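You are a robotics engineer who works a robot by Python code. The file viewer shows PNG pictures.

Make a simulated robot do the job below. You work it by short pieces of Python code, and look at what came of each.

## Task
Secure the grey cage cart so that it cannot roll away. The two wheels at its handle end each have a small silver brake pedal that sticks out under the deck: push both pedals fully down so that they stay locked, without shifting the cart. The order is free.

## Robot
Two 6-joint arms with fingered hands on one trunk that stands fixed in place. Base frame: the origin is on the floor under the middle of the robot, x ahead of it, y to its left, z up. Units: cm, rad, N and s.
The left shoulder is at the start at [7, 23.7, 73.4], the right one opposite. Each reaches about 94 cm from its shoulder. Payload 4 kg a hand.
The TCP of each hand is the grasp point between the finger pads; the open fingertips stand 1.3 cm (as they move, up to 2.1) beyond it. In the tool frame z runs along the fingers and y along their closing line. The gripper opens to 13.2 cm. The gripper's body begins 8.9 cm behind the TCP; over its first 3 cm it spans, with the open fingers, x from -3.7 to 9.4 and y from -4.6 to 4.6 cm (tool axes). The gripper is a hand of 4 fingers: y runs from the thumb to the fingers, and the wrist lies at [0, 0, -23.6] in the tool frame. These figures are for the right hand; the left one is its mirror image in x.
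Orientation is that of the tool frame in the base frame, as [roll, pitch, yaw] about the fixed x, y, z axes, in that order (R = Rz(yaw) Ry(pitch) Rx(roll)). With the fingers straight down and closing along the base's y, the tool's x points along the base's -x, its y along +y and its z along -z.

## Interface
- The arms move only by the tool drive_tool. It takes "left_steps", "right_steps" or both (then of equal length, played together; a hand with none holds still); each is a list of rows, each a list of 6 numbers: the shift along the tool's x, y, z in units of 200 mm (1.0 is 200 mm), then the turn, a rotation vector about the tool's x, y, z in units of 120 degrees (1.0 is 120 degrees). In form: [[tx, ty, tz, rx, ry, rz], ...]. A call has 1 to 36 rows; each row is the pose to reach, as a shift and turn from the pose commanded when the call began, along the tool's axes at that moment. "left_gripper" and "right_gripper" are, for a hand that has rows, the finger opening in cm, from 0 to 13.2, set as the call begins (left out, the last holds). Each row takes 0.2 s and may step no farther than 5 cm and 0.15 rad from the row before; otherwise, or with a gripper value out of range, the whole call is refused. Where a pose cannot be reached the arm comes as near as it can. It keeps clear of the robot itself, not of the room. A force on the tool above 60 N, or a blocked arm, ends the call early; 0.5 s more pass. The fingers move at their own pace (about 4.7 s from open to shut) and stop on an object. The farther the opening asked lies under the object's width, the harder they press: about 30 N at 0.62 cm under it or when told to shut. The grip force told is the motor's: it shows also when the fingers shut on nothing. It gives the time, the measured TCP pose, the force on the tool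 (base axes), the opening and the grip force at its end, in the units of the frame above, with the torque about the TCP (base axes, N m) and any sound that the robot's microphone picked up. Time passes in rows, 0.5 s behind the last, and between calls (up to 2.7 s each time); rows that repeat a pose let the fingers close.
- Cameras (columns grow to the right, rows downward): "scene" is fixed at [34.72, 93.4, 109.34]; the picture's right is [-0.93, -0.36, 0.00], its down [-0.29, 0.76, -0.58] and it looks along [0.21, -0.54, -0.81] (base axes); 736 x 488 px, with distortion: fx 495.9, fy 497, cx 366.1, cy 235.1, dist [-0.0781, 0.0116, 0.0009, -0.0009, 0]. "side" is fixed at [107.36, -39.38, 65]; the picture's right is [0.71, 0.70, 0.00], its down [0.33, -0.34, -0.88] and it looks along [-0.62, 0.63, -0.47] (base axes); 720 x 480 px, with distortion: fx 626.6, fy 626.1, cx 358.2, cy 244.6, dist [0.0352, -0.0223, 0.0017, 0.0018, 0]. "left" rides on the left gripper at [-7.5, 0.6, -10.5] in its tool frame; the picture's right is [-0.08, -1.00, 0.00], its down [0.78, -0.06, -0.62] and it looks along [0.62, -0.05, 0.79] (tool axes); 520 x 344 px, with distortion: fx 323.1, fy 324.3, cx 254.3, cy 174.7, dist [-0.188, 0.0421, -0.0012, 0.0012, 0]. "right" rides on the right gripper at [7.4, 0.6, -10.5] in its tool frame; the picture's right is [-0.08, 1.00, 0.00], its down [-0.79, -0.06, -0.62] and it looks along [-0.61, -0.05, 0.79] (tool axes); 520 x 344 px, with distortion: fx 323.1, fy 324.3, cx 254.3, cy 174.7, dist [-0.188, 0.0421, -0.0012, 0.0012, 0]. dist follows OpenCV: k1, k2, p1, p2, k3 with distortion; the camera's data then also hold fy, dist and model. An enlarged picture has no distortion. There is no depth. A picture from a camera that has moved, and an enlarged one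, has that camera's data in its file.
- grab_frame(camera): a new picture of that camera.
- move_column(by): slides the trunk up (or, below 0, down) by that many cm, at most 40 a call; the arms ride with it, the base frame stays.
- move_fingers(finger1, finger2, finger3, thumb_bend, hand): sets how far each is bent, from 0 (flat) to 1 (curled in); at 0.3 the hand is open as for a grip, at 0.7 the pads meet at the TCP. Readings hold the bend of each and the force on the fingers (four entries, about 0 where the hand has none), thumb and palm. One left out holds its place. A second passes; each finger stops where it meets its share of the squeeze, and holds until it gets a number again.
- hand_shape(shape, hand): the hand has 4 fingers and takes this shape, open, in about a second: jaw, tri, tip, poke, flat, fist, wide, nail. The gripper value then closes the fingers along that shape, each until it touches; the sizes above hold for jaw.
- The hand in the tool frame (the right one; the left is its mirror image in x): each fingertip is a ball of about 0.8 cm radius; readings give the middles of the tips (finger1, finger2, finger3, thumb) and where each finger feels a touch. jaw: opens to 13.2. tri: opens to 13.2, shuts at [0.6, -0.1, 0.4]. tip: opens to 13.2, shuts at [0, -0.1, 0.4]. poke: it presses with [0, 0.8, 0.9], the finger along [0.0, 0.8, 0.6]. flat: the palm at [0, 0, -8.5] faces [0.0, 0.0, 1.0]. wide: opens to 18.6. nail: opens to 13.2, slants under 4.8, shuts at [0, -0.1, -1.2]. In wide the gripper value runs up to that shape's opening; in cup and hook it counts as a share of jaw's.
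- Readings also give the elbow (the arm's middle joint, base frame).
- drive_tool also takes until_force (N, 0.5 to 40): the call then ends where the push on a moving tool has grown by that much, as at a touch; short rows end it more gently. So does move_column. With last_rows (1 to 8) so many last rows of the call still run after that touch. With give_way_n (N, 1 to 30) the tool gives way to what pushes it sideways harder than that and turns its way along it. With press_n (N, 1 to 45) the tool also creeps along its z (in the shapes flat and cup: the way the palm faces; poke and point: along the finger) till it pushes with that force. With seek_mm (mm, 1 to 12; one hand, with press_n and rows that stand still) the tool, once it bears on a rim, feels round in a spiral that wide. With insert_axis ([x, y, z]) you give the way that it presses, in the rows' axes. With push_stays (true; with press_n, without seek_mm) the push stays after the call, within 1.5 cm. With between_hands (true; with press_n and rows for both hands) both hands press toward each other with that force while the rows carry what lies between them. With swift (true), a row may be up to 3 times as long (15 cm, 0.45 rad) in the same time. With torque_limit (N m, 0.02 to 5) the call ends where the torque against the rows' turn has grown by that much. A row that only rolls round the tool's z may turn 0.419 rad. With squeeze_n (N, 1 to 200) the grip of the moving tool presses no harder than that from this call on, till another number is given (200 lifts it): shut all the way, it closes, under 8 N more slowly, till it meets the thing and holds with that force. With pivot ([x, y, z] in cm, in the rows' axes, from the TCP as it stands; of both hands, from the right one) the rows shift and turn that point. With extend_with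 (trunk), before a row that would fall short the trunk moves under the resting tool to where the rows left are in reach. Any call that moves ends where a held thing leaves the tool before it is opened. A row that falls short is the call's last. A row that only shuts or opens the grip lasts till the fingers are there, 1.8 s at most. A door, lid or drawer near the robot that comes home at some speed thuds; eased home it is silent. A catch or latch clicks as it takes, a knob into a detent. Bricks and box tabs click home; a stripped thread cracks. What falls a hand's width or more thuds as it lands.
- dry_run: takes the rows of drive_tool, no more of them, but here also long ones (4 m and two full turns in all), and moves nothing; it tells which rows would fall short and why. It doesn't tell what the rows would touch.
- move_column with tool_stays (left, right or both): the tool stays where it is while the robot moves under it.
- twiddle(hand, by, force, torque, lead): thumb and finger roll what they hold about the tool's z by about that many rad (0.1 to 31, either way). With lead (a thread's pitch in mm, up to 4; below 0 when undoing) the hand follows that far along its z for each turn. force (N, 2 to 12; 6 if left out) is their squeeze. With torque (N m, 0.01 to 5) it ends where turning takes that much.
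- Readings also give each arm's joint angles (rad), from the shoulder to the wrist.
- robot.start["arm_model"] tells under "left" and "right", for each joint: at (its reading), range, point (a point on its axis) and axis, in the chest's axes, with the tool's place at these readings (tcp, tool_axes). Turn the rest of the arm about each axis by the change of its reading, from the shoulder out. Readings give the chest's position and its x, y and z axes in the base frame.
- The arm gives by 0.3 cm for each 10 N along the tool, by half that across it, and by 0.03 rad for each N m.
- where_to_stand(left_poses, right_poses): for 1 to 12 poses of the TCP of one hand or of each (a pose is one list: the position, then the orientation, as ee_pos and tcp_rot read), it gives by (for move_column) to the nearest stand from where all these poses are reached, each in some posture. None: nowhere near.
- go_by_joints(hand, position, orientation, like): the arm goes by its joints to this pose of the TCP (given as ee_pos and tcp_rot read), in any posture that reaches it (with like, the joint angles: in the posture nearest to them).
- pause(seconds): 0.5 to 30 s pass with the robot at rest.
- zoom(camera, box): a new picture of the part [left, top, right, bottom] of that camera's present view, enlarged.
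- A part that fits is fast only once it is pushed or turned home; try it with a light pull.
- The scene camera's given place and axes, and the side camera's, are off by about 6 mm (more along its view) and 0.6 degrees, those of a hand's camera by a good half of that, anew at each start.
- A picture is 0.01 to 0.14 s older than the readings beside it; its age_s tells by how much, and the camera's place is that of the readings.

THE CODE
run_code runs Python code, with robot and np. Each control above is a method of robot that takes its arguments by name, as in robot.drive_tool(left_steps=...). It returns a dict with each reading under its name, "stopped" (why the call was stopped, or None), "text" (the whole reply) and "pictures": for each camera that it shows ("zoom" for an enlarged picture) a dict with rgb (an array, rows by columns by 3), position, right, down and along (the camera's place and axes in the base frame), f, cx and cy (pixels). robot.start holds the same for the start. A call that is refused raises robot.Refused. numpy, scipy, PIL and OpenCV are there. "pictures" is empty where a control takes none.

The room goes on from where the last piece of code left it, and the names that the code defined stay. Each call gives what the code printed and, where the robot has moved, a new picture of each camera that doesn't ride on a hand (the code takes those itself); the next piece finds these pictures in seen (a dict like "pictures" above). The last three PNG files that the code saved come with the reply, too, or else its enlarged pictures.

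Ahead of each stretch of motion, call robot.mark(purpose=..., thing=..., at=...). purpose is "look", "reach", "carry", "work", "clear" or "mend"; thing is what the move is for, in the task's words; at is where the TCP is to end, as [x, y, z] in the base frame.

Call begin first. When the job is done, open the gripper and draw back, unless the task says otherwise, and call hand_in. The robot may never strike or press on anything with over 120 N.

Request:
begin()

```text
The code runs in /workdir/runs/start0.
t: 0.0
left_ee_pos: [27.52, 85.16, 29.12]
left_tcp_rot: [3.141, 0.001, 3.14]
left_contact_force: [0.9, -0.2, 0.5]
left_moment: [0.0, 0.0, 0.02]
left_opening: 13.18
left_finger_force: 0.0
left_shape: jaw
left_bend: [0.3, 0.3, 0.3, 0.3]
left_finger forces: [0.0, 0.0, 0.1, 0.0, 0.1, 0.1]
left_fingertips: [[-2.25, 7.42, 0.56], [-0.04, 7.37, 0.5], [2.29, 7.34, 0.54], [0.01, -7.61, 0.46]]
left_joint angles: [-0.119, 1.286, 0.0, 0.7, 1.478, -1.278, 0.696]
left_elbow: [8.89, 58.23, 63.11]
right_ee_pos: [57.87, -23.63, 29.81]
right_tcp_rot: [-3.141, 0.0, -3.141]
right_contact_force: [-0.2, -0.6, 0.1]
right_moment: [-0.02, 0.01, 0.04]
right_opening: 13.19
right_finger_force: 0.0
right_shape: jaw
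right_bend: [0.3, 0.3, 0.3, 0.3]
right_finger forces: [0.0, 0.0, 0.0, 0.0, 0.1, 0.0]
right_fingertips: [[2.35, 7.37, 0.54], [0.02, 7.47, 0.54], [-2.32, 7.3, 0.54], [-0.04, -7.46, 0.35]]
right_joint angles: [0.449, 0.0, 0.0, 1.541, 0.0, -1.99, -1.571]
right_elbow: [25.53, -23.71, 42.33]
trunk travel left (down, up): [-21.6, 72.4]
chest position: [-0.08, -0.06, 73.34]
chest axes: [[1.0, -0.0001, -0.0003], [0.0001, 1.0, -0.0001], [0.0003, 0.0001, 1.0]]
at 0 s; pictures: scene, side
```

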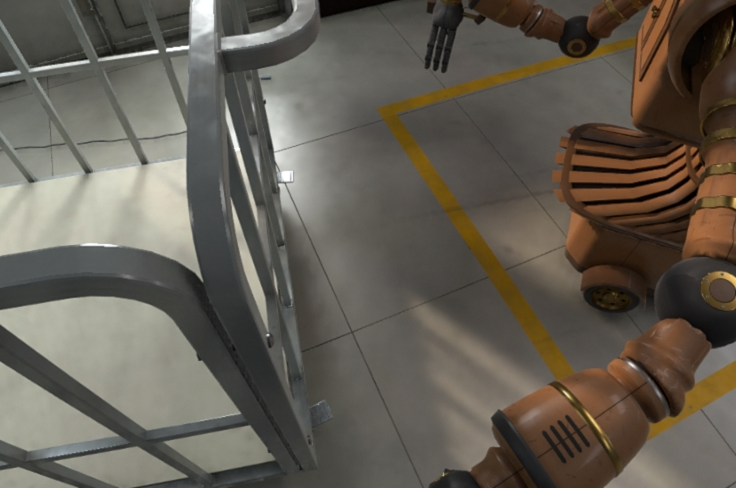

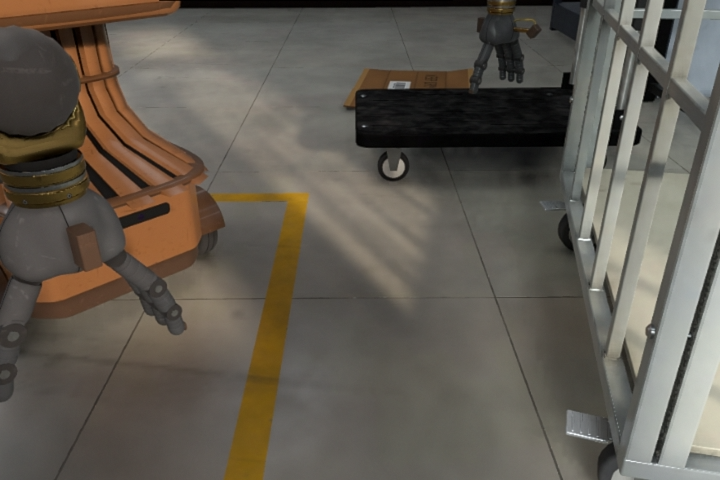

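```python
from PIL import Image
import json
print({k:v for k,v in robot.start.items() if k not in('pictures','text')})
Z={}
for nm,cam,box in [('s1','scene',[255,150,315,200]),('s2','scene',[290,385,350,435]),('d1','side',[545,390,645,470]),('d2','side',[525,185,585,235])]:
    r=robot.zoom(camera=cam,box=box)
    Z[nm]=r['pictures']['zoom']
    print(nm,{k:v for k,v in Z[nm].items() if k!='rgb'},Z[nm]['rgb'].shape)
def cat(a,b):
    h=max(a.shape[0],b.shape[0])
    o=np.zeros((h,a.shape[1]+b.shape[1],3),np.uint8); o[:a.shape[0],:a.shape[1]]=a;o[:b.shape[0],a.shape[1]:]=b
    return o
Image.fromarray(cat(Z['s1']['rgb'],Z['d1']['rgb'])).save('p1.png')
Image.fromarray(cat(Z['s2']['rgb'],Z['d2']['rgb'])).save('p2.png')
L=robot.grab_frame(camera='left')['pictures']['left'];R=robot.grab_frame(camera='right')['pictures']['right']
Image.fromarray(cat(L['rgb'],R['rgb'])).save('h.png')
```

```text
{'stopped': None, 't': 0.0, 'left_ee_pos': [27.52, 85.16, 29.12], 'left_tcp_rot': [3.141, 0.001, 3.14], 'left_contact_force': [0.9, -0.2, 0.5], 'left_moment': [0.0, 0.0, 0.02], 'left_opening': 13.18, 'left_finger_force': 0.0, 'left_shape': 'jaw', 'left_bend': [0.3, 0.3, 0.3, 0.3], 'left_finger forces': [0.0, 0.0, 0.1, 0.0, 0.1, 0.1], 'left_fingertips': [[-2.25, 7.42, 0.56], [-0.04, 7.37, 0.5], [2.29, 7.34, 0.54], [0.01, -7.61, 0.46]], 'left_joint angles': [-0.119, 1.286, 0.0, 0.7, 1.478, -1.278, 0.696], 'left_elbow': [8.89, 58.23, 63.11], 'right_ee_pos': [57.87, -23.63, 29.81], 'right_tcp_rot': [-3.141, 0.0, -3.141], 'right_contact_force': [-0.2, -0.6, 0.1], 'right_moment': [-0.02, 0.01, 0.04], 'right_opening': 13.19, 'right_finger_force': 0.0, 'right_shape': 'jaw', 'right_bend': [0.3, 0.3, 0.3, 0.3], 'right_finger forces': [0.0, 0.0, 0.0, 0.0, 0.1, 0.0], 'right_fingertips': [[2.35, 7.37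, 0.54], [0.02, 7.47, 0.54], [-2.32, 7.3, 0.54], [-0.04, -7.46, 0.35]], 'right_joint angles': [0.449, 0.0, 0.0, 1.541, 0.0, -1.99, -1.571], 'right_elbow': [25.53, -23.71, 42.33], 'trunk travel left (down, up)': [-21.6, 72.4], 'chest position': [-0.08, -0.06, 73.34], 'chest axes': [[1.0, -0.0001, -0.0003], [0.0001, 1.0, -0.0001], [0.0003, 0.0001, 1.0]], 'arm_model': {'left': {'at': [-0.11886, 1.28683, 0.0, 0.69953, 1.47864, -1.27776, 0.69586], 'range': [[-1.15192, 2.96706], [-0.40143, 2.56563], [0.0, 0.0], [0.03491, 2.51327], [-2.86234, 2.86234], [-2.00713, 2.00713], [-3.00197, 3.00197]], 'point': [[6.98, 16.37, 0.03], [6.98, 23.66, 0.03], [6.62, 33.98, -2.96], [8.9, 58.07, -10.3], [13.16, 68.03, -13.74], [27.43, 85.09, -20.45], [27.43, 85.09, -25.95]], 'axis': [[0.0, -1.0, -0.0001], [0.993, 0.0, -0.1184], [0.0, 0.0, 0.0], [-0.1136, -0.28, -0.9533], [-0.6139, -0.7346, 0.2889], [0.7674, -0.6412, 0.0003], [-0.0001, 0.0003, 1.0]], 'slides': [False, False, False, False, False, False, False], 'tcp': [27.43, 85.09, -44.08], 'tool_axes': [[-1.0, 0.0002, -0.0001], [0.0002, 1.0, -0.0003], [0.0001, -0.0003, -1.0]]}, 'right': {'at': [0.44855, 0.0, 0.0, 1.54165, 0.0, -1.9902, -1.5708], 'range': [[-1.15192, 2.96706], [-0.40143, 2.56563], [0.0, 0.0], [0.03491, 2.51327], [-2.86234, 2.86234], [-2.00713, 2.00713], [-3.00197, 3.00197]], 'point': [[6.98, -16.39, 0.02], [6.98, -23.68, 0.02], [11.65, -23.68, -9.66], [25.35, -23.68, -30.91], [36.61, -23.68, -29.31], [57.82, -23.68, -19.85], [57.82, -23.68, -25.35]], 'axis': [[0.0, -1.0, -0.0001], [-0.901, 0.0001, -0.4339], [0.0, 0.0, 0.0], [0.0, -1.0, -0.0001], [0.9132, -0.0001, 0.4075], [0.0, -1.0, -0.0001], [0.0003, 0.0001, -1.0]], 'slides': [False, False, False, False, False, False, False], 'tcp': [57.82, -23.68, -43.48], 'tool_axes': [[-1.0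, 0.0001, -0.0003], [0.0001, 1.0, 0.0001], [0.0003, 0.0001, -1.0]]}}}
s1 {'position': array([ 34.72,  93.4 , 109.34]), 'right': array([-0.9335, -0.3585,  0.    ]), 'down': array([-0.2916,  0.7594, -0.5816]), 'along': array([ 0.2085, -0.543 , -0.8135]), 'f': 4784.6, 'cx': 1153.6, 'cy': 824.4, 'age_s': 0.096} (486, 736, 3)
s2 {'position': array([ 34.72,  93.4 , 109.34]), 'right': array([-0.9335, -0.3585,  0.    ]), 'down': array([-0.2916,  0.7594, -0.5816]), 'along': array([ 0.2085, -0.543 , -0.8135]), 'f': 4676.8, 'cx': 807.5, 'cy': -1419.7, 'age_s': 0.096} (486, 736, 3)
d1 {'position': array([107.36, -39.38,  65.  ]), 'right': array([0.7109, 0.7033, 0.    ]), 'down': array([ 0.3333, -0.3369, -0.8806]), 'along': array([-0.6193,  0.626 , -0.4739]), 'f': 3796.5, 'cx': -1059.7, 'cy': -871.3, 'age_s': 0.111} (482, 720, 3)
d2 {'position': array([107.36, -39.38,  65.  ]), 'right': array([0.7109, 0.7033, 0.    ]), 'down': array([ 0.3333, -0.3369, -0.8806]), 'along': array([-0.6193,  0.626 , -0.4739]), 'f': 6063.3, 'cx': -1534.8, 'cy': 575.7, 'age_s': 0.111} (482, 720, 3)
at 0 s; pictures: p1.png, p2.png, h.png
```

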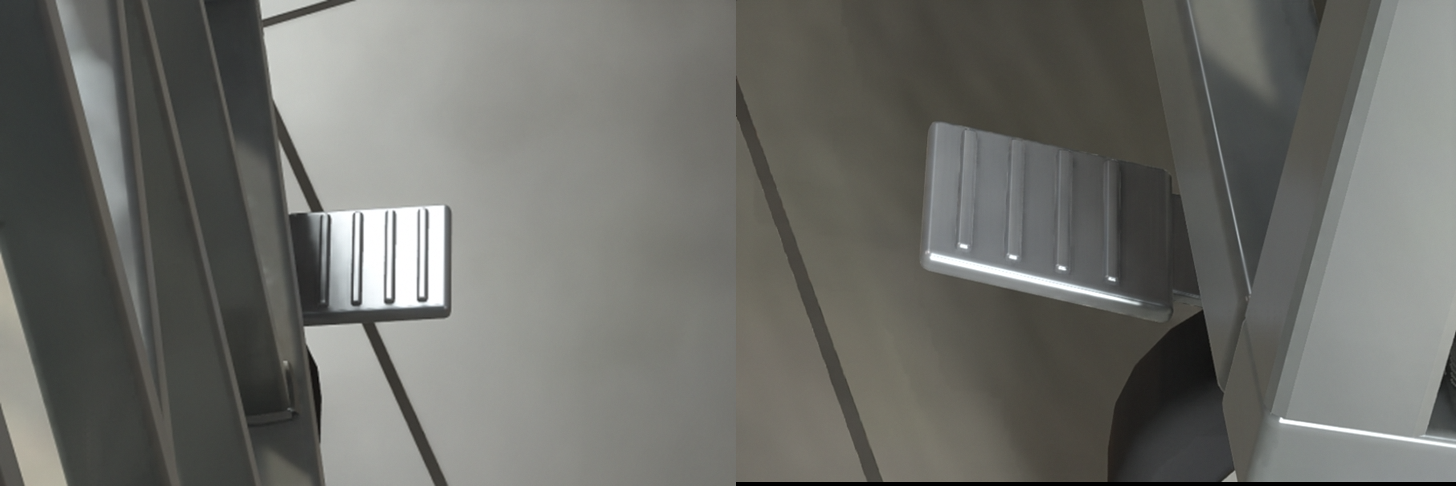

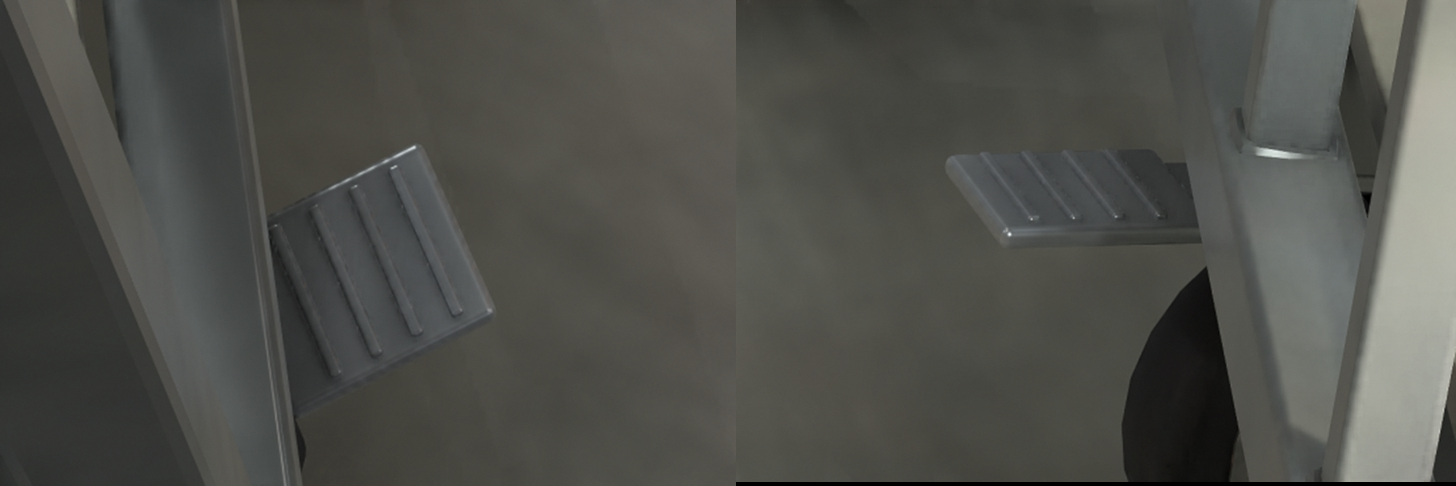

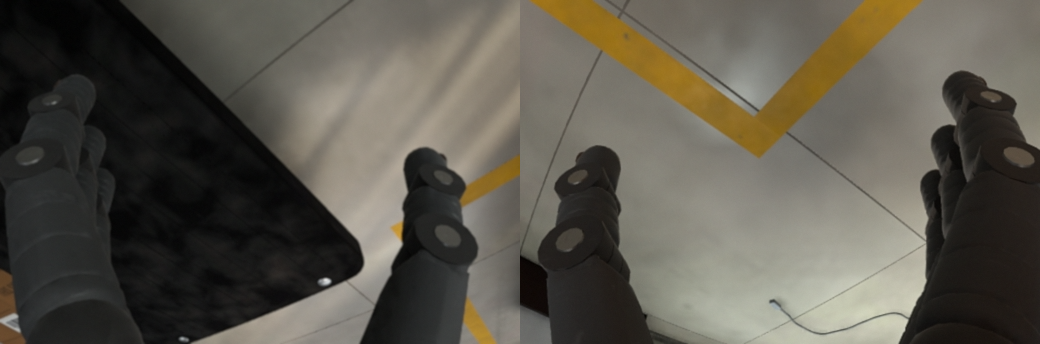

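```python
import cv2
np.set_printoptions(precision=2,suppress=True)
def ray(P,u,v):
    if 'dist' in P and P['dist'] is not None:
        K=np.array([[P['f'],0,P['cx']],[0,P.get('fy',P['f']),P['cy']],[0,0,1]])
        x,y=cv2.undistortPoints(np.array([[[u,v]]],float),K,np.array(P['dist']))[0,0]
    else:
        x,y=(u-P['cx'])/P['f'],(v-P['cy'])/P['f']
    d=x*np.array(P['right'])+y*np.array(P['down'])+np.array(P['along'])
    return np.array(P['position']),d/np.linalg.norm(d)
def tri(*rs):
    A=np.zeros((3,3));b=np.zeros(3)
    for o,d in rs:
        M=np.eye(3)-np.outer(d,d);A+=M;b+=M@o
    p=np.linalg.solve(A,b)
    return p,[round(float(np.linalg.norm(np.cross(p-o,d))),2) for o,d in rs]
def onz(r,z):
    o,d=r;return o+d*(z-o[2])/d[2]
def proj(P,p):
    q=np.array(p)-np.array(P['position']);c=np.array([q@P['right'],q@P['down'],q@P['along']])
    K=np.array([[P['f'],0,P['cx']],[0,P.get('fy',P['f']),P['cy']],[0,0,1]])
    return cv2.projectPoints(c[None],np.zeros(3),np.zeros(3),K,np.array(P.get('dist',np.zeros(5)),float))[0][0,0]
for a,b in [((449,310),(196,123)),((449,206),(189,256)),((422,299),(233,129)),((423,209),(228,245)),((390,301),(281,141)),((391,211),(277,256)),((357,303),(329,151)),((358,213),(326,267)),((324,304),(377,161)),((326,215),(376,278))]:
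    print('P1',tri(ray(Z['s1'],*a),ray(Z['d1'],*b)))
for a,b in [((420,146),(269,232)),((493,313),(212,157)),((393,167),(298,217)),((457,313),(247,153)),((354,187),(340,216)),((417,333),(289,152)),((315,207),(383,215)),((376,354),(331,152)),((275,227),(425,214)),((336,375),(373,151))]:
    print('P2',tri(ray(Z['s2'],*a),ray(Z['d2'],*b)))
S=robot.start['pictures']['scene'];D=robot.start['pictures']['side']
print({k:v for k,v in S.items() if k!='rgb'})
print('floor corner',tri(ray(S,379,108),ray(D,308,193)))
for nm,cam,box in [('s3','scene',[150,0,400,250]),('d3','side',[480,0,720,260]),('d4','side',[330,0,660,220])]:
    r=robot.zoom(camera=cam,box=box)
    Z[nm]=r['pictures']['zoom']
    Image.fromarray(Z[nm]['rgb']).save(nm+'.png')
```

```text
P1 (array([84.38, 18.98, 11.39]), [0.47, 0.47])
P1 (array([86.07, 15.54, 11.41]), [0.49, 0.49])
P1 (array([85.1 , 19.07, 11.64]), [0.45, 0.45])
P1 (array([86.56, 16.08, 11.65]), [0.48, 0.48])
P1 (array([85.92, 19.43, 11.62]), [0.48, 0.48])
P1 (array([87.36, 16.46, 11.65]), [0.49, 0.49])
P1 (array([86.73, 19.82, 11.63]), [0.48, 0.48])
P1 (array([88.17, 16.85, 11.66]), [0.48, 0.48])
P1 (array([87.54, 20.19, 11.66]), [0.48, 0.48])
P1 (array([88.98, 17.23, 11.66]), [0.49, 0.49])
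P2 (array([53.24, 68.37, 11.45]), [0.27, 0.27])
P2 (array([50.46, 70.91, 11.46]), [0.23, 0.23])
P2 (array([53.53, 69.01, 11.67]), [0.25, 0.25])
P2 (array([51.1 , 71.21, 11.66]), [0.22, 0.22])
P2 (array([54.12, 69.67, 11.67]), [0.26, 0.26])
P2 (array([51.71, 71.87, 11.66]), [0.23, 0.23])
P2 (array([54.72, 70.34, 11.67]), [0.28, 0.28])
P2 (array([52.32, 72.54, 11.64]), [0.24, 0.24])
P2 (array([55.32, 71.  , 11.67]), [0.28, 0.28])
P2 (array([52.92, 73.21, 11.64]), [0.25, 0.25])
{'position': array([ 34.72,  93.4 , 109.34]), 'right': array([-0.93, -0.36,  0.  ]), 'down': array([-0.29,  0.76, -0.58]), 'along': array([ 0.21, -0.54, -0.81]), 'f': 495.9, 'cx': 366.1, 'cy': 235.1, 'fy': 497.0, 'dist': array([-0.08,  0.01,  0.  , -0.  ,  0.  ]), 'model': 'radial', 'age_s': 0.096}
floor corner (array([61.14,  5.22, 35.1 ]), [4.49, 4.49])
at 0 s; pictures: s3.png, d3.png, d4.png
```

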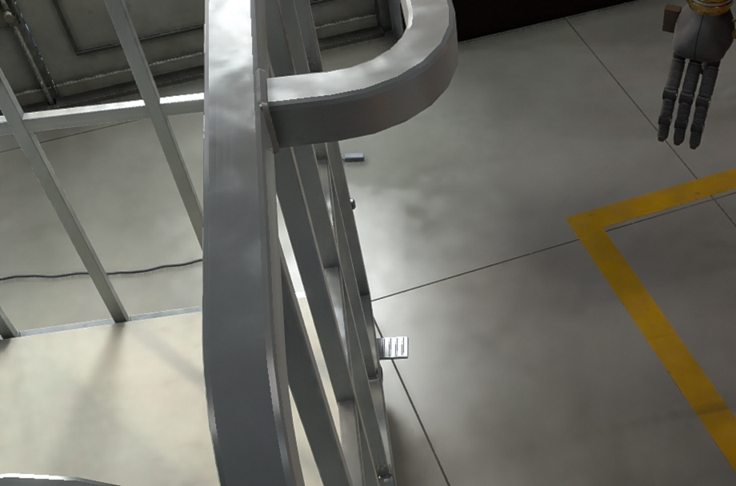

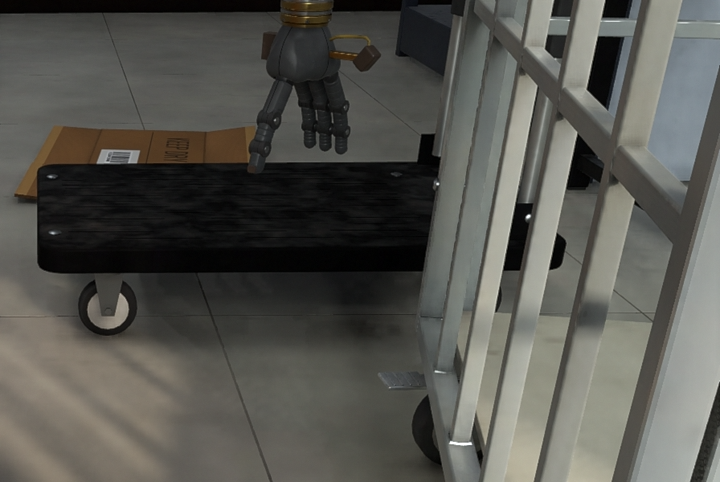

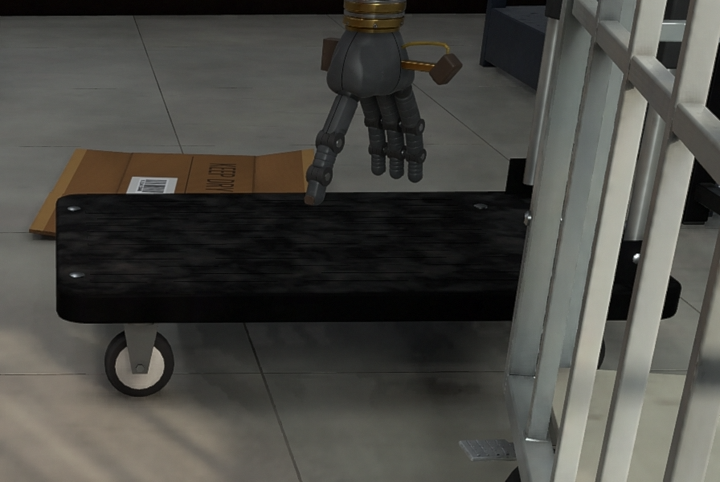

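```python
for nm,cam,box in [('s4','scene',[230,130,350,260]),('s5','scene',[220,330,380,488]),('d5','side',[540,300,720,480])]:
    r=robot.zoom(camera=cam,box=box)
    Z[nm]=r['pictures']['zoom']
    Image.fromarray(Z[nm]['rgb']).resize((1440,964)).save(nm+'.png') if cam=='side' else Image.fromarray(Z[nm]['rgb']).resize((1472,972)).save(nm+'.png')
print('trolley bolt',tri(ray(L,324,282),ray(Z['d4'],76,275)))
print('trolley bolt2',tri(ray(L,184,339),ray(Z['d4'],75,209)))
```

```text
trolley bolt (array([-1.89, 73.41, 15.24]), [0.09, 0.09])
trolley bolt2 (array([-21.92,  93.83,  15.37]), [0.13, 0.13])
at 0 s; pictures: s4.png, s5.png, d5.png
```

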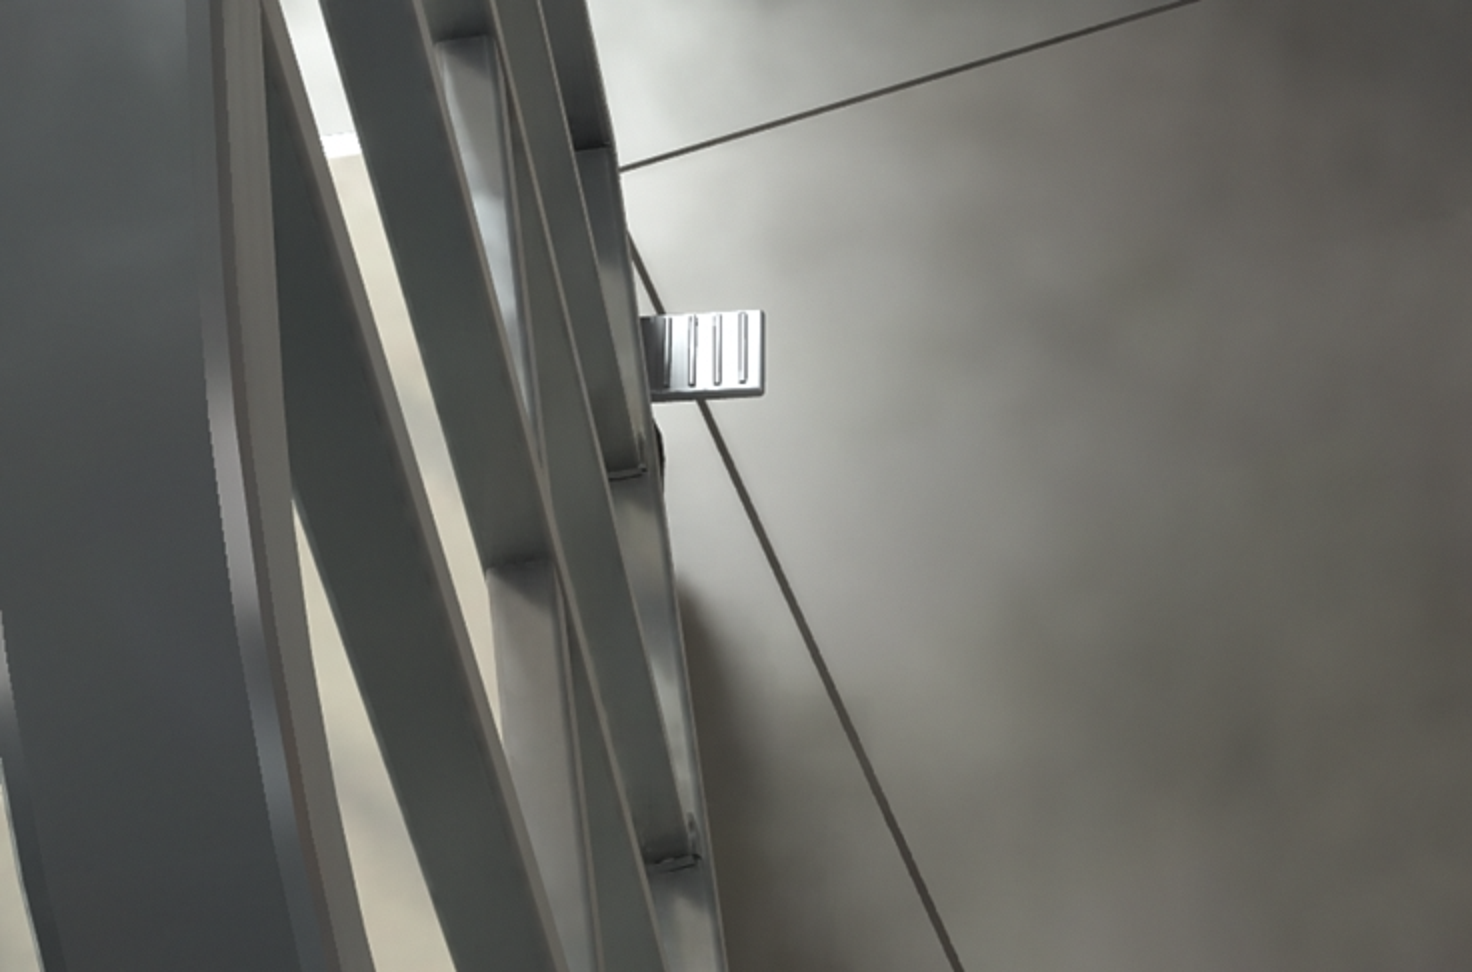

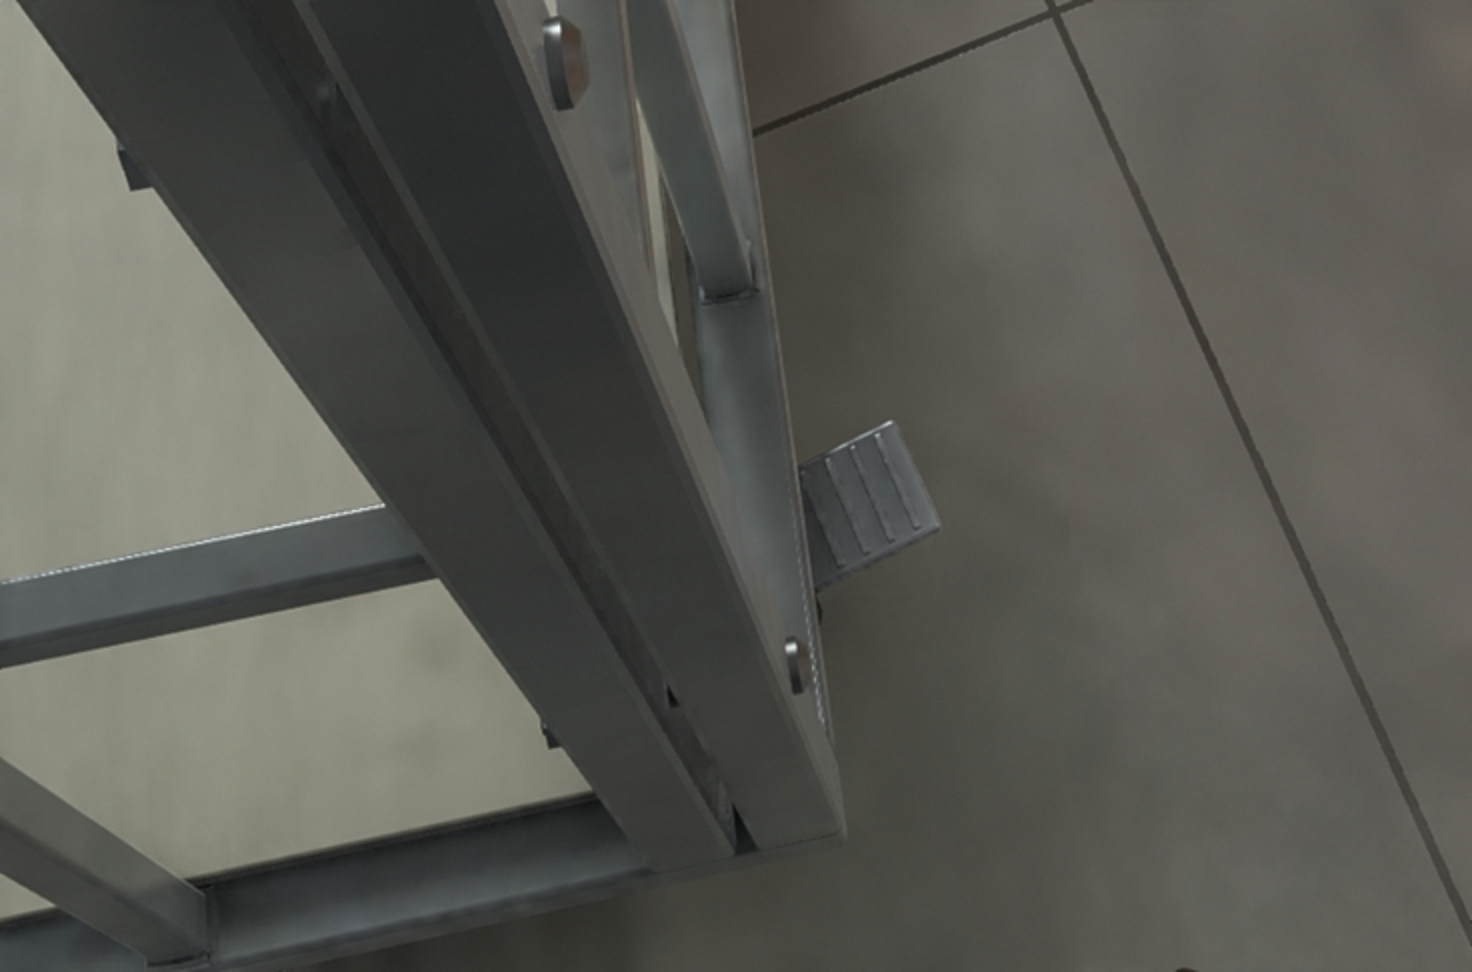

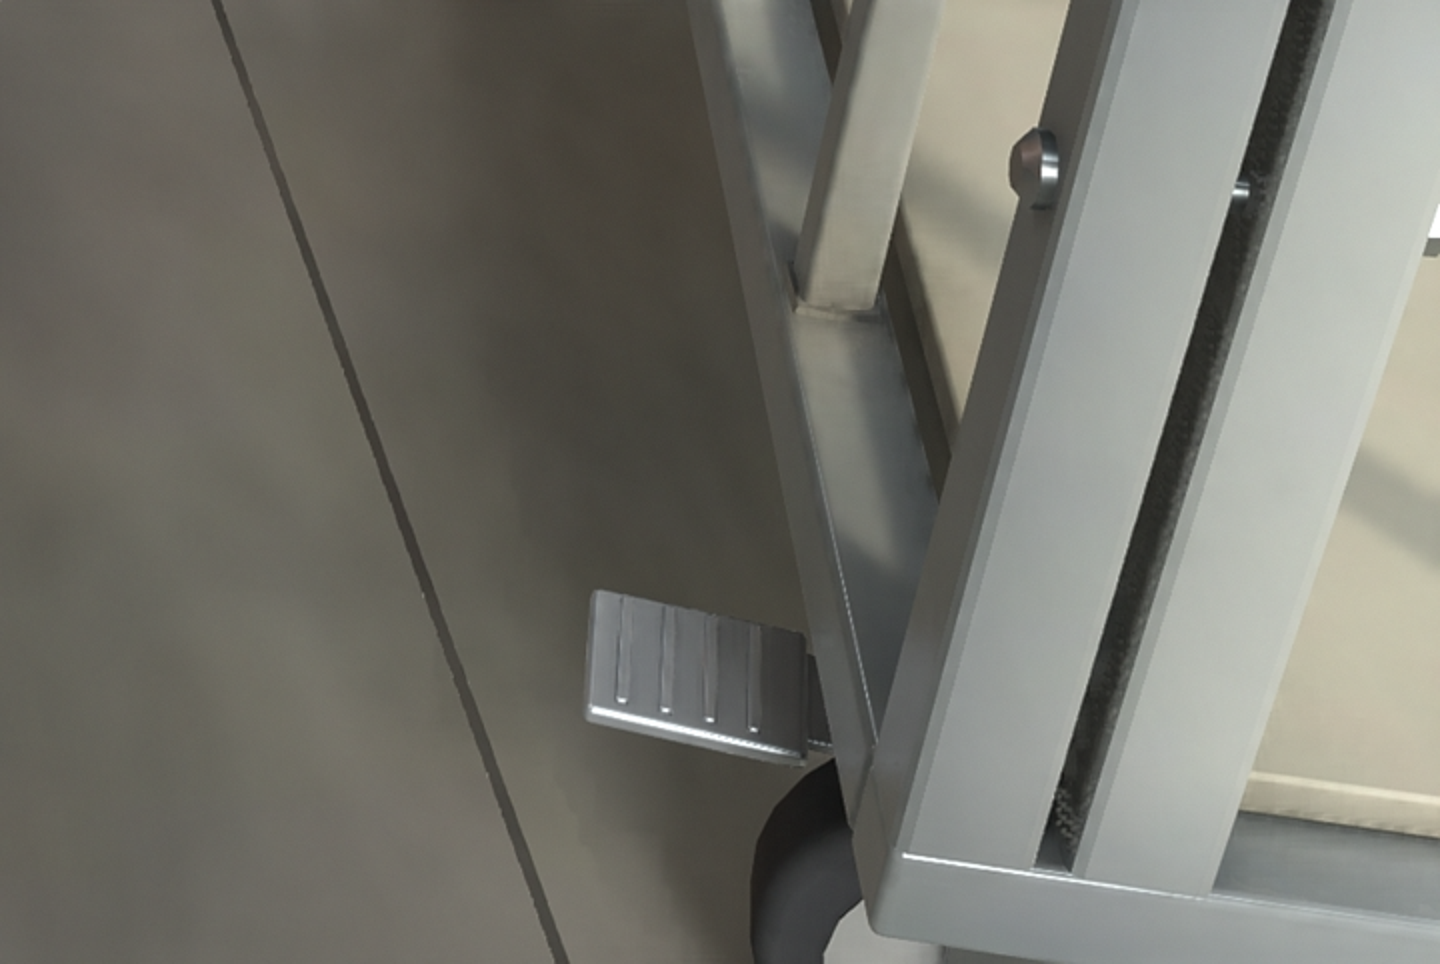

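```python
b1=tri(ray(Z['s4'],645/2,470/2),ray(Z['d5'],797/2,309/2));print('bar1',b1)
b4=tri(ray(Z['s5'],750/2,245/2),ray(Z['d2'],1247-736,152));print('bar4',b4)
print('bolt near P2',tri(ray(Z['s5'],798/2,665/2),ray(Z['d3'],437,185)))
zr=(b1[0][2]+b4[0][2])/2
for nm,u,v in [('s4',625/2,215/2),('s4',728/2,970/2),('s5',735/2,5/2),('s5',845/2,832/2),('d5',880/2,765/2),('d5',718/2,5/2),('d5',900/2,853/2)]:
    print(nm,onz(ray(Z[nm],u,v),zr-0.2))
for u,v in [(58,295),(58,197),(678,283),(510,293)]:
    print('trolley',onz(ray(Z['d4'],u,v),15))
print('trolley handle base',onz(ray(Z['d4'],637,275),15),onz(ray(Z['d4'],520,192),15))
from scipy.spatial.transform import Rotation as Rot
from scipy.optimize import least_squares
AM=robot.start['arm_model']
def fk(q,side='left',chest=np.array([0,0,73.34])):
    m=AM[side];R=np.eye(3);t=np.zeros(3);pts=[]
    for i in range(7):
        p=np.array(m['point'][i]);a=np.array(m['axis'][i])
        pts.append(R@p+t+chest)
        if np.linalg.norm(a)<.1: continue
        Ri=Rot.from_rotvec(a/np.linalg.norm(a)*(q[i]-m['at'][i])).as_matrix()
        t=R@(p-Ri@p)+t;R=R@Ri
    return R@np.array(m['tcp'])+t+chest,R@np.array(m['tool_axes']).T,np.array(pts)
print(fk(robot.start['left_joint angles']))
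```

```text
bar1 (array([84.68, 26.53, 15.26]), [0.57, 0.57])
bar4 (array([59.15, 65.97, 15.91]), [0.33, 0.33])
bolt near P2 (array([49.46, 79.75, 30.63]), [0.27, 0.27])
s4 [90.08 16.15 15.39]
s4 [72.68 43.3  15.39]
s5 [63.12 58.16 15.39]
s5 [48.79 80.69 15.39]
d5 [92.84 14.39 15.39]
d5 [77.82 37.47 15.39]
d5 [94.1  12.49 15.39]
trolley [ 1.07 67.39 15.  ]
trolley [-29.43  98.04  15.  ]
trolley [ 49.23 121.17  15.  ]
trolley [ 37.17 104.1   15.  ]
trolley handle base [ 44.5  120.75  15.  ] [ 15.54 146.43  15.  ]
(array([27.42, 85.05, 29.21]), array([[-1.,  0., -0.],
       [ 0.,  1., -0.],
       [ 0., -0., -1.]]), array([[ 6.98, 16.37, 73.37],
       [ 6.98, 23.66, 73.37],
       [ 6.62, 33.98, 70.37],
       [ 8.9 , 58.06, 63.01],
       [13.16, 68.02, 59.56],
       [27.43, 85.07, 52.84],
       [27.43, 85.06, 47.34]]))
at 0 s; pictures: none, as the robot has not moved
```

```python
robot.mark(purpose='reach',thing='left brake pedal of the cage cart',at=[51,69,18])
r=robot.hand_shape(shape='poke',hand='left')
print(r['text'])
z=robot.zoom(camera='side',box=[450,0,570,100])['pictures']['zoom'];Z['hp']=z
L2=robot.grab_frame(camera='left')['pictures']['left']
Image.fromarray(cat(z['rgb'],L2['rgb'])).save('hp.png')
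```

```text
t: 1.6
left_ee_pos: [27.52, 85.16, 29.12]
left_tcp_rot: [3.141, 0.001, 3.14]
left_contact_force: [0.2, 0.0, 0.0]
left_moment: [-0.01, -0.01, 0.0]
left_opening: 0.0
left_finger_force: 0.0
left_shape: poke
left_bend: [0.8, 0.77, 0.8, 0.88]
left_finger forces: [0.1, 0.1, 0.0, 0.1, 0.0, 0.0]
left_fingertips: [[-2.29, 0.93, -3.01], [0.02, 1.28, -2.76], [2.33, 0.91, -3.02], [0.02, 0.11, 0.28]]
left_joint angles: [-0.119, 1.286, 0.0, 0.7, 1.478, -1.278, 0.696]
left_elbow: [8.89, 58.23, 63.11]
right_ee_pos: [57.87, -23.63, 29.81]
right_tcp_rot: [-3.141, 0.0, -3.141]
right_contact_force: [-0.4, -1.2, -0.3]
right_moment: [0.0, 0.05, -0.02]
right_opening: 13.19
right_finger_force: 0.1
right_shape: jaw
right_bend: [0.3, 0.3, 0.3, 0.3]
right_finger forces: [0.0, 0.0, 0.0, 0.0, 0.1, 0.1]
right_fingertips: [[2.35, 7.37, 0.54], [0.02, 7.47, 0.54], [-2.32, 7.3, 0.54], [-0.04, -7.46, 0.35]]
right_joint angles: [0.449, 0.0, 0.0, 1.541, 0.0, -1.99, -1.571]
right_elbow: [25.53, -23.71, 42.33]
trunk travel left (down, up): [-21.6, 72.4]
chest position: [-0.08, -0.06, 73.34]
chest axes: [[1.0, -0.0001, -0.0003], [0.0001, 1.0, -0.0001], [0.0003, 0.0001, 1.0]]
at 2 s; pictures: scene, side, hp.png
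```

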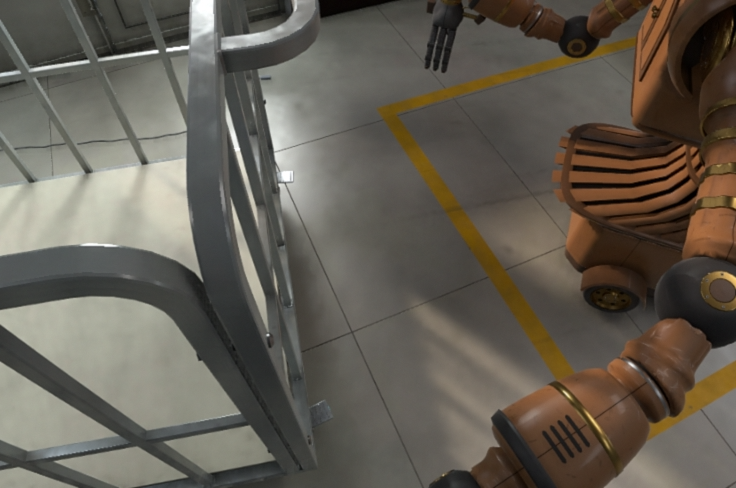

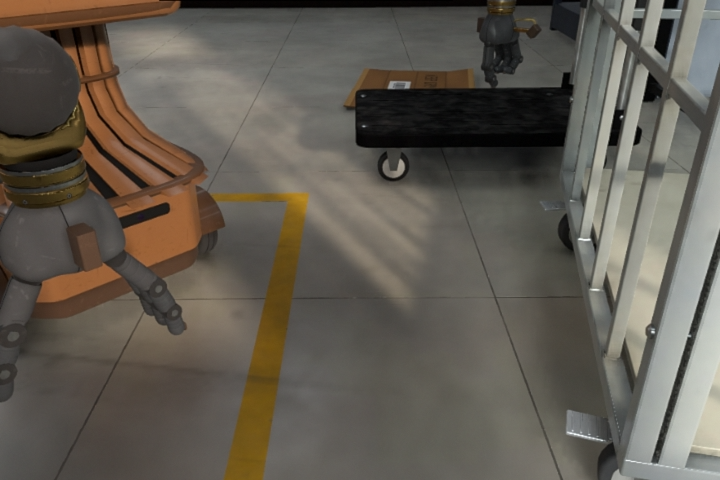

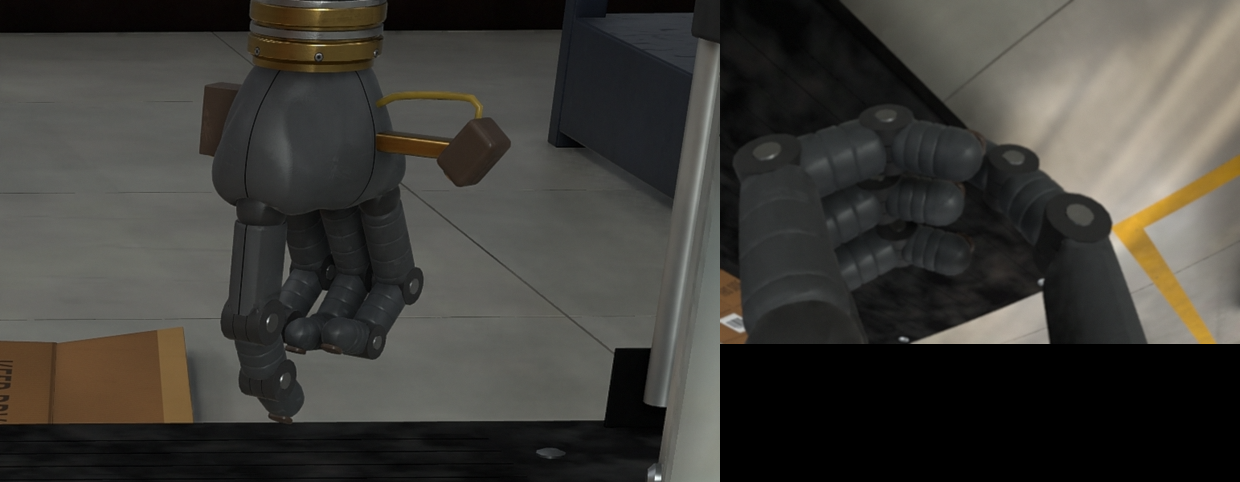

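```python
def Rtool(head,th,roll=0):
    a=np.radians(head);t=np.radians(th)
    h=np.array([np.cos(a),np.sin(a),0]);v=np.array([0,0,1.])
    z=np.sin(t)*h-np.cos(t)*v;y=-np.cos(t)*h-np.sin(t)*v
    return np.column_stack([np.cross(y,z),y,z])@Rot.from_rotvec([0,0,np.radians(roll)]).as_matrix()
def ik(p,R,q0,cz=73.34,side='left'):
    idx=[0,1,3,4,5,6]
    def f(x):
        q=np.zeros(7);q[idx]=x
        pp,RR,_=fk(q,side,np.array([0,0,cz]))
        return np.r_[pp-p,20*Rot.from_matrix(RR@R.T).as_rotvec()]
    s=least_squares(f,np.array(q0)[idx]);q=np.zeros(7);q[idx]=s.x
    return q,np.linalg.norm(s.fun)
q0=np.array(r['left_joint angles'])
qs=q0.copy();qs[6]=2.5;qs[5]=-.6
for head in (15,25,33,45):
    for th in (35,40,45):
        q,e=ik(np.array([52.8,70.7,10]),Rtool(head,th),qs);print('P2',head,th,q,round(e,2))
for head in (0,15,25,33):
    for th in (40,45,50):
        q,e=ik(np.array([86.5,17.9,9]),Rtool(head,th),[.9,0,0,.6,0,-.6,1.5],cz=52.3);print('P1',head,th,q,round(e,2))
# thumb / finger joints from hand camera
Rc=Rot.from_euler('xyz',r['left_tcp_rot']).as_matrix();pc=np.array(r['left_ee_pos'])
def on_toolx(P,u,v,x,pc,Rc):
    o,d=ray(P,u,v);o=Rc.T@(o-pc);d=Rc.T@d
    return o+d*(x-o[0])/d[0]
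for nm,u,v,x in [('th j2',294,157,-.9),('th j1',359,214,-1),('DIP',165,116,-3.2),('PIP',46,151,-3.3)]:
    print(nm,on_toolx(L2,u,v,x,pc,Rc))
for nm,cam,box in [('s6','scene',[520,80,736,330]),('d6','side',[0,60,300,340])]:
    Z[nm]=robot.zoom(camera=cam,box=box)['pictures']['zoom']
    Image.fromarray(Z[nm]['rgb']).save(nm+'.png')
```

```text
P2 15 35 [ 0.42  0.68  0.    0.35  1.32 -0.54  2.21] 0.0
P2 15 40 [ 0.35  0.68  0.    0.4   1.5  -0.48  2.08] 0.0
P2 15 45 [ 0.32  0.67  0.    0.39  1.77 -0.43  1.84] 0.0
P2 25 35 [ 0.31  0.67  0.    0.55  0.99 -0.49  2.75] 0.0
P2 25 40 [ 0.25  0.66  0.    0.6   1.08 -0.39  2.69] 0.0
P2 25 45 [ 0.21  0.65  0.    0.61  1.26 -0.28  2.54] 0.0
P2 33 35 [ 0.29  0.65  0.    0.62  0.72 -0.49  3.13] 0.0
P2 33 40 [ 0.23  0.64  0.    0.67  0.7  -0.39  3.17] 0.0
P2 33 45 [ 0.19  0.63  0.    0.69  0.67 -0.27  3.22] 0.0
P2 45 35 [ 0.3   0.62  0.    0.66  0.38 -0.55  3.59] 0.0
P2 45 40 [ 0.24  0.61  0.    0.71  0.25 -0.46  3.73] 0.0
P2 45 45 [ 0.21  0.59  0.    0.73  0.07 -0.38  3.91] 0.0
P1 0 40 [ 0.95 -0.09  0.    0.51 -0.12 -0.76  3.25] 0.0
P1 0 45 [ 0.86 -0.09  0.    0.63 -0.13 -0.71  3.25] 0.0
P1 0 50 [ 0.79 -0.09  0.    0.71 -0.15 -0.64  3.26] 0.0
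P1 15 40 [ 1.09 -0.14  0.    0.23 -0.47 -0.7   3.77] 0.0
P1 15 45 [ 0.94 -0.15  0.    0.48 -0.51 -0.72  3.76] 0.0
P1 15 50 [ 0.86 -0.16  0.    0.57 -0.6  -0.67  3.8 ] 0.0
P1 25 40 [ 1.11 -0.17  0.    0.18 -0.63 -0.74  4.04] 0.95
P1 25 45 [ 1.09 -0.18  0.    0.18 -0.77 -0.7   4.16] 0.45
P1 25 50 [ 1.06 -0.19  0.    0.18 -0.93 -0.66  4.29] 0.09
P1 33 40 [ 1.11 -0.19  0.    0.18 -0.71 -0.8   4.21] 1.91
P1 33 45 [ 1.09 -0.2   0.    0.18 -0.84 -0.77  4.32] 1.54
P1 33 50 [ 1.06 -0.21  0.    0.18 -0.99 -0.74  4.43] 1.31
th j2 [-0.9  -1.37 -1.12]
th j1 [-1.   -3.01 -3.94]
DIP [-3.2   2.59 -2.94]
PIP [-3.3   4.9  -4.94]
at 2 s; pictures: s6.png, d6.png
```

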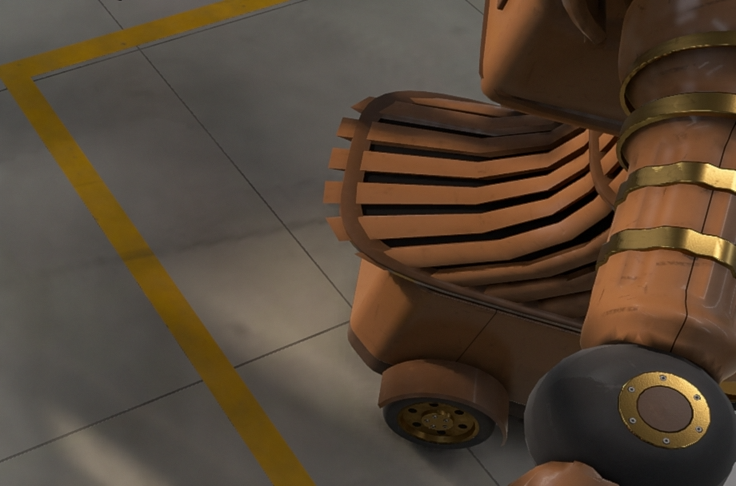

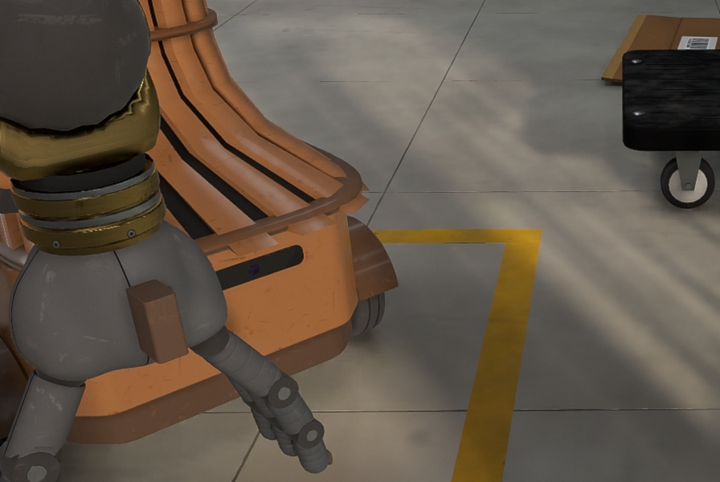

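```python
print('wheel',onz(ray(Z['s6'],437,420),6),'base corner top',tri(ray(Z['s6'],372,252),ray(Z['d6'],358,182))))
for u,v in [(372,252),(345,190),(375,103),(327,195),(355,105)]: print(onz(ray(Z['s6'],u,v),20))
nrm=np.array([0.842,0.539,0]);FACE=85.1
HP=np.array([[0,.1,.3,.8],[0,-1.4,-1.1,1],[0,-3,-3.9,1.1],[2.3,2.6,-2.9,1],[-2.3,2.6,-2.9,1],[2.3,.9,-3,.9],[-2.3,.9,-3,.9],[2.3,5.5,-4.8,1.3],[-2.3,5.5,-4.8,1.3],[-7.5,.6,-10.5,2.3],[3.7,4.6,-8.9,0],[3.7,-4.6,-8.9,0],[-4,4.6,-8.9,0],[-4,-4.6,-8.9,0],[5,0,-11,2],[0,0,-23.6,5.5]])
def clear(p,R):
    W=p+HP[:,:3]@R.T
    return FACE-(W@nrm+HP[:,3]),W[:,2]-HP[:,3]
def rows_from(p0,R0,poses):
    return [list(map(float,np.r_[R0.T@(p-p0)/20,Rot.from_matrix(R0.T@R).as_rotvec()/np.radians(120)])) for p,R in poses]
def pose(r,s='left'): return np.array(r[s+'_ee_pos']),Rot.from_euler('xyz',r[s+'_tcp_rot']).as_matrix()
E2=np.array([51.85,69.65,11.6]);u2=np.array([.67,.742,0])
E1=np.array([85.22,17.27,11.6]);u1=np.array([.905,.425,0])
R2=Rtool(45,42)
pre2=E2-0.5*u2+[0,0,4.0]
qa,e=ik(pre2,R2,[.24,.61,0,.71,.25,-.46,-2.55]);print(qa,e,pre2)
pc,Rc=pose(r)
N=32
def ease(n,k=4):
    w=np.array([min(1,(i+1)/k,(n-i)/k) for i in range(n)]);return np.cumsum(w)/w.sum()
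poses=[];prev=(pc,Rc)
for s in ease(N,3):
    q=q0+(qa-q0)*s
    p,R,_=fk(q);poses.append((p,R))
    c,zz=clear(p,R)
    print(round(s,2),p,round(c.min(),1),round(zz.min(),1),round(np.linalg.norm(p-prev[0]),1),round(Rot.from_matrix(prev[1].T@R).magnitude(),3));prev=(p,R)
rows=rows_from(pc,Rc,poses)
print(np.array(rows)[:,3:])
print(robot.dry_run(left_steps=rows)['text'])
```

```text
Traceback (most recent call last):
  File "code7", line 2
    print('wheel',onz(ray(Z['s6'],437,420),6),'base corner top',tri(ray(Z['s6'],372,252),ray(Z['d6'],358,182))))
                                                                                                               ^
SyntaxError: unmatched ')'
at 2 s; pictures: none, as the robot has not moved
```

```python
print('wheel',onz(ray(Z['s6'],437,420),6),'base corner top',tri(ray(Z['s6'],372,252),ray(Z['d6'],358,182)))
for u,v in [(372,252),(345,190),(375,103),(327,195),(355,105)]: print(onz(ray(Z['s6'],u,v),20))
nrm=np.array([0.842,0.539,0]);FACE=85.1
HP=np.array([[0,.1,.3,.8],[0,-1.4,-1.1,1],[0,-3,-3.9,1.1],[2.3,2.6,-2.9,1],[-2.3,2.6,-2.9,1],[2.3,.9,-3,.9],[-2.3,.9,-3,.9],[2.3,5.5,-4.8,1.3],[-2.3,5.5,-4.8,1.3],[-7.5,.6,-10.5,2.3],[3.7,4.6,-8.9,0],[3.7,-4.6,-8.9,0],[-4,4.6,-8.9,0],[-4,-4.6,-8.9,0],[5,0,-11,2],[0,0,-23.6,5.5]])
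def clear(p,R):
    W=p+HP[:,:3]@R.T
    return FACE-(W@nrm+HP[:,3]),W[:,2]-HP[:,3]
def rows_from(p0,R0,poses):
    return [list(map(float,np.r_[R0.T@(p-p0)/20,Rot.from_matrix(R0.T@R).as_rotvec()/np.radians(120)])) for p,R in poses]
def pose(r,s='left'): return np.array(r[s+'_ee_pos']),Rot.from_euler('xyz',r[s+'_tcp_rot']).as_matrix()
E2=np.array([51.85,69.65,11.6]);u2=np.array([.67,.742,0])
E1=np.array([85.22,17.27,11.6]);u1=np.array([.905,.425,0])
R2=Rtool(45,42)
pre2=E2-0.5*u2+[0,0,4.0]
qa,e=ik(pre2,R2,[.24,.61,0,.71,.25,-.46,-2.55]);print(qa,e,pre2)
pc,Rc=pose(r)
N=32
def ease(n,k=4):
    w=np.array([min(1,(i+1)/k,(n-i)/k) for i in range(n)]);return np.cumsum(w)/w.sum()
poses=[];prev=(pc,Rc)
for s in ease(N,3):
    q=q0+(qa-q0)*s
    p,R,_=fk(q);poses.append((p,R))
    c,zz=clear(p,R)
    print(round(s,2),p,round(c.min(),1),round(zz.min(),1),round(np.linalg.norm(p-prev[0]),1),round(Rot.from_matrix(prev[1].T@R).magnitude(),3));prev=(p,R)
rows=rows_from(pc,Rc,poses)
print(np.array(rows)[::4,3:])
print(robot.dry_run(left_steps=rows)['text'])
```

```text
wheel [-0.05 20.44  6.  ] base corner top (array([15.69, 14.28, 25.54]), [0.27, 0.27])
[14.23  8.73 20.  ]
[18.82 -0.66 20.  ]
[ 17.17 -19.1   20.  ]
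[20.89  1.08 20.  ]
[ 19.76 -17.66  20.  ]
[ 0.02  0.7   0.    1.12  0.2  -0.65 -2.32] 4.609434735883512e-14 [51.52 69.28 15.6 ]
0.01 [27.47 85.01 28.85] 7.4 27.8 0.3 0.041
0.03 [27.58 84.92 28.16] 7.7 27.1 0.7 0.084
0.07 [27.79 84.78 27.14] 8.2 26.0 1.0 0.127
0.1 [28.06 84.62 26.17] 8.8 25.1 1.0 0.128
0.13 [28.37 84.44 25.22] 8.6 24.1 1.0 0.129
0.17 [28.73 84.24 24.31] 8.4 23.2 1.0 0.129
0.2 [29.15 84.02 23.44] 8.3 22.4 1.0 0.13
0.23 [29.62 83.77 22.61] 8.3 21.5 1.0 0.13
0.27 [30.14 83.51 21.81] 8.3 20.7 1.0 0.131
0.3 [30.71 83.22 21.05] 7.8 20.0 1.0 0.131
0.33 [31.33 82.9  20.33] 7.4 19.2 1.0 0.131
0.37 [32.   82.55 19.65] 7.1 18.6 1.0 0.132
0.4 [32.72 82.17 19.01] 6.9 17.9 1.0 0.132
0.43 [33.48 81.77 18.42] 6.7 17.3 1.1 0.132
0.47 [34.3  81.33 17.86] 6.6 16.8 1.1 0.132
0.5 [35.15 80.86 17.35] 6.7 16.3 1.1 0.132
0.53 [36.05 80.35 16.89] 6.7 15.8 1.1 0.132
0.57 [36.99 79.81 16.47] 6.9 15.4 1.2 0.133
0.6 [37.96 79.23 16.09] 7.1 15.0 1.2 0.133
0.63 [38.97 78.62 15.77] 7.0 14.7 1.2 0.133
0.67 [40.01 77.96 15.49] 6.8 14.4 1.3 0.132
0.7 [41.08 77.27 15.26] 6.6 14.2 1.3 0.132
0.73 [42.18 76.54 15.09] 6.6 14.0 1.3 0.132
0.77 [43.3  75.77 14.96] 6.6 13.9 1.4 0.132
0.8 [44.44 74.96 14.89] 6.2 13.8 1.4 0.132
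0.83 [45.6  74.11 14.87] 5.6 13.8 1.4 0.132
0.87 [46.77 73.22 14.91] 5.0 13.8 1.5 0.131
0.9 [47.95 72.29 15.  ] 4.5 13.9 1.5 0.131
0.93 [49.14 71.33 15.14] 4.0 14.0 1.5 0.131
0.97 [50.33 70.32 15.34] 3.5 14.0 1.6 0.131
0.99 [51.12 69.63 15.51] 3.2 14.1 1.1 0.087
1.0 [51.51 69.28 15.6 ] 3.1 14.2 0.5 0.043
[[-0.    0.    0.02]
 [-0.04  0.02  0.24]
 [-0.07  0.05  0.48]
 [-0.11  0.09  0.73]
 [-0.14  0.14  0.97]
 [-0.18  0.22  1.21]
 [-0.22  0.35  1.43]
 [ 0.19 -0.39 -1.19]]
left hand would fall short: row 26, 27, 28, 29, 30, 31, 32 (row 26: the arm is stretched; short by 0.9 cm and 4.084 rad; another posture of the arm reaches the last pose; with extend_with the robot looks for a place from which the rows are in reach)
left fingertips at the last pose, as now bent (base frame): [[47.9, 69.0, 17.3], [49.4, 67.2, 16.9], [51.2, 65.7, 17.3], [51.5, 69.3, 15.4]]
at 2 s; pictures: scene, side
```

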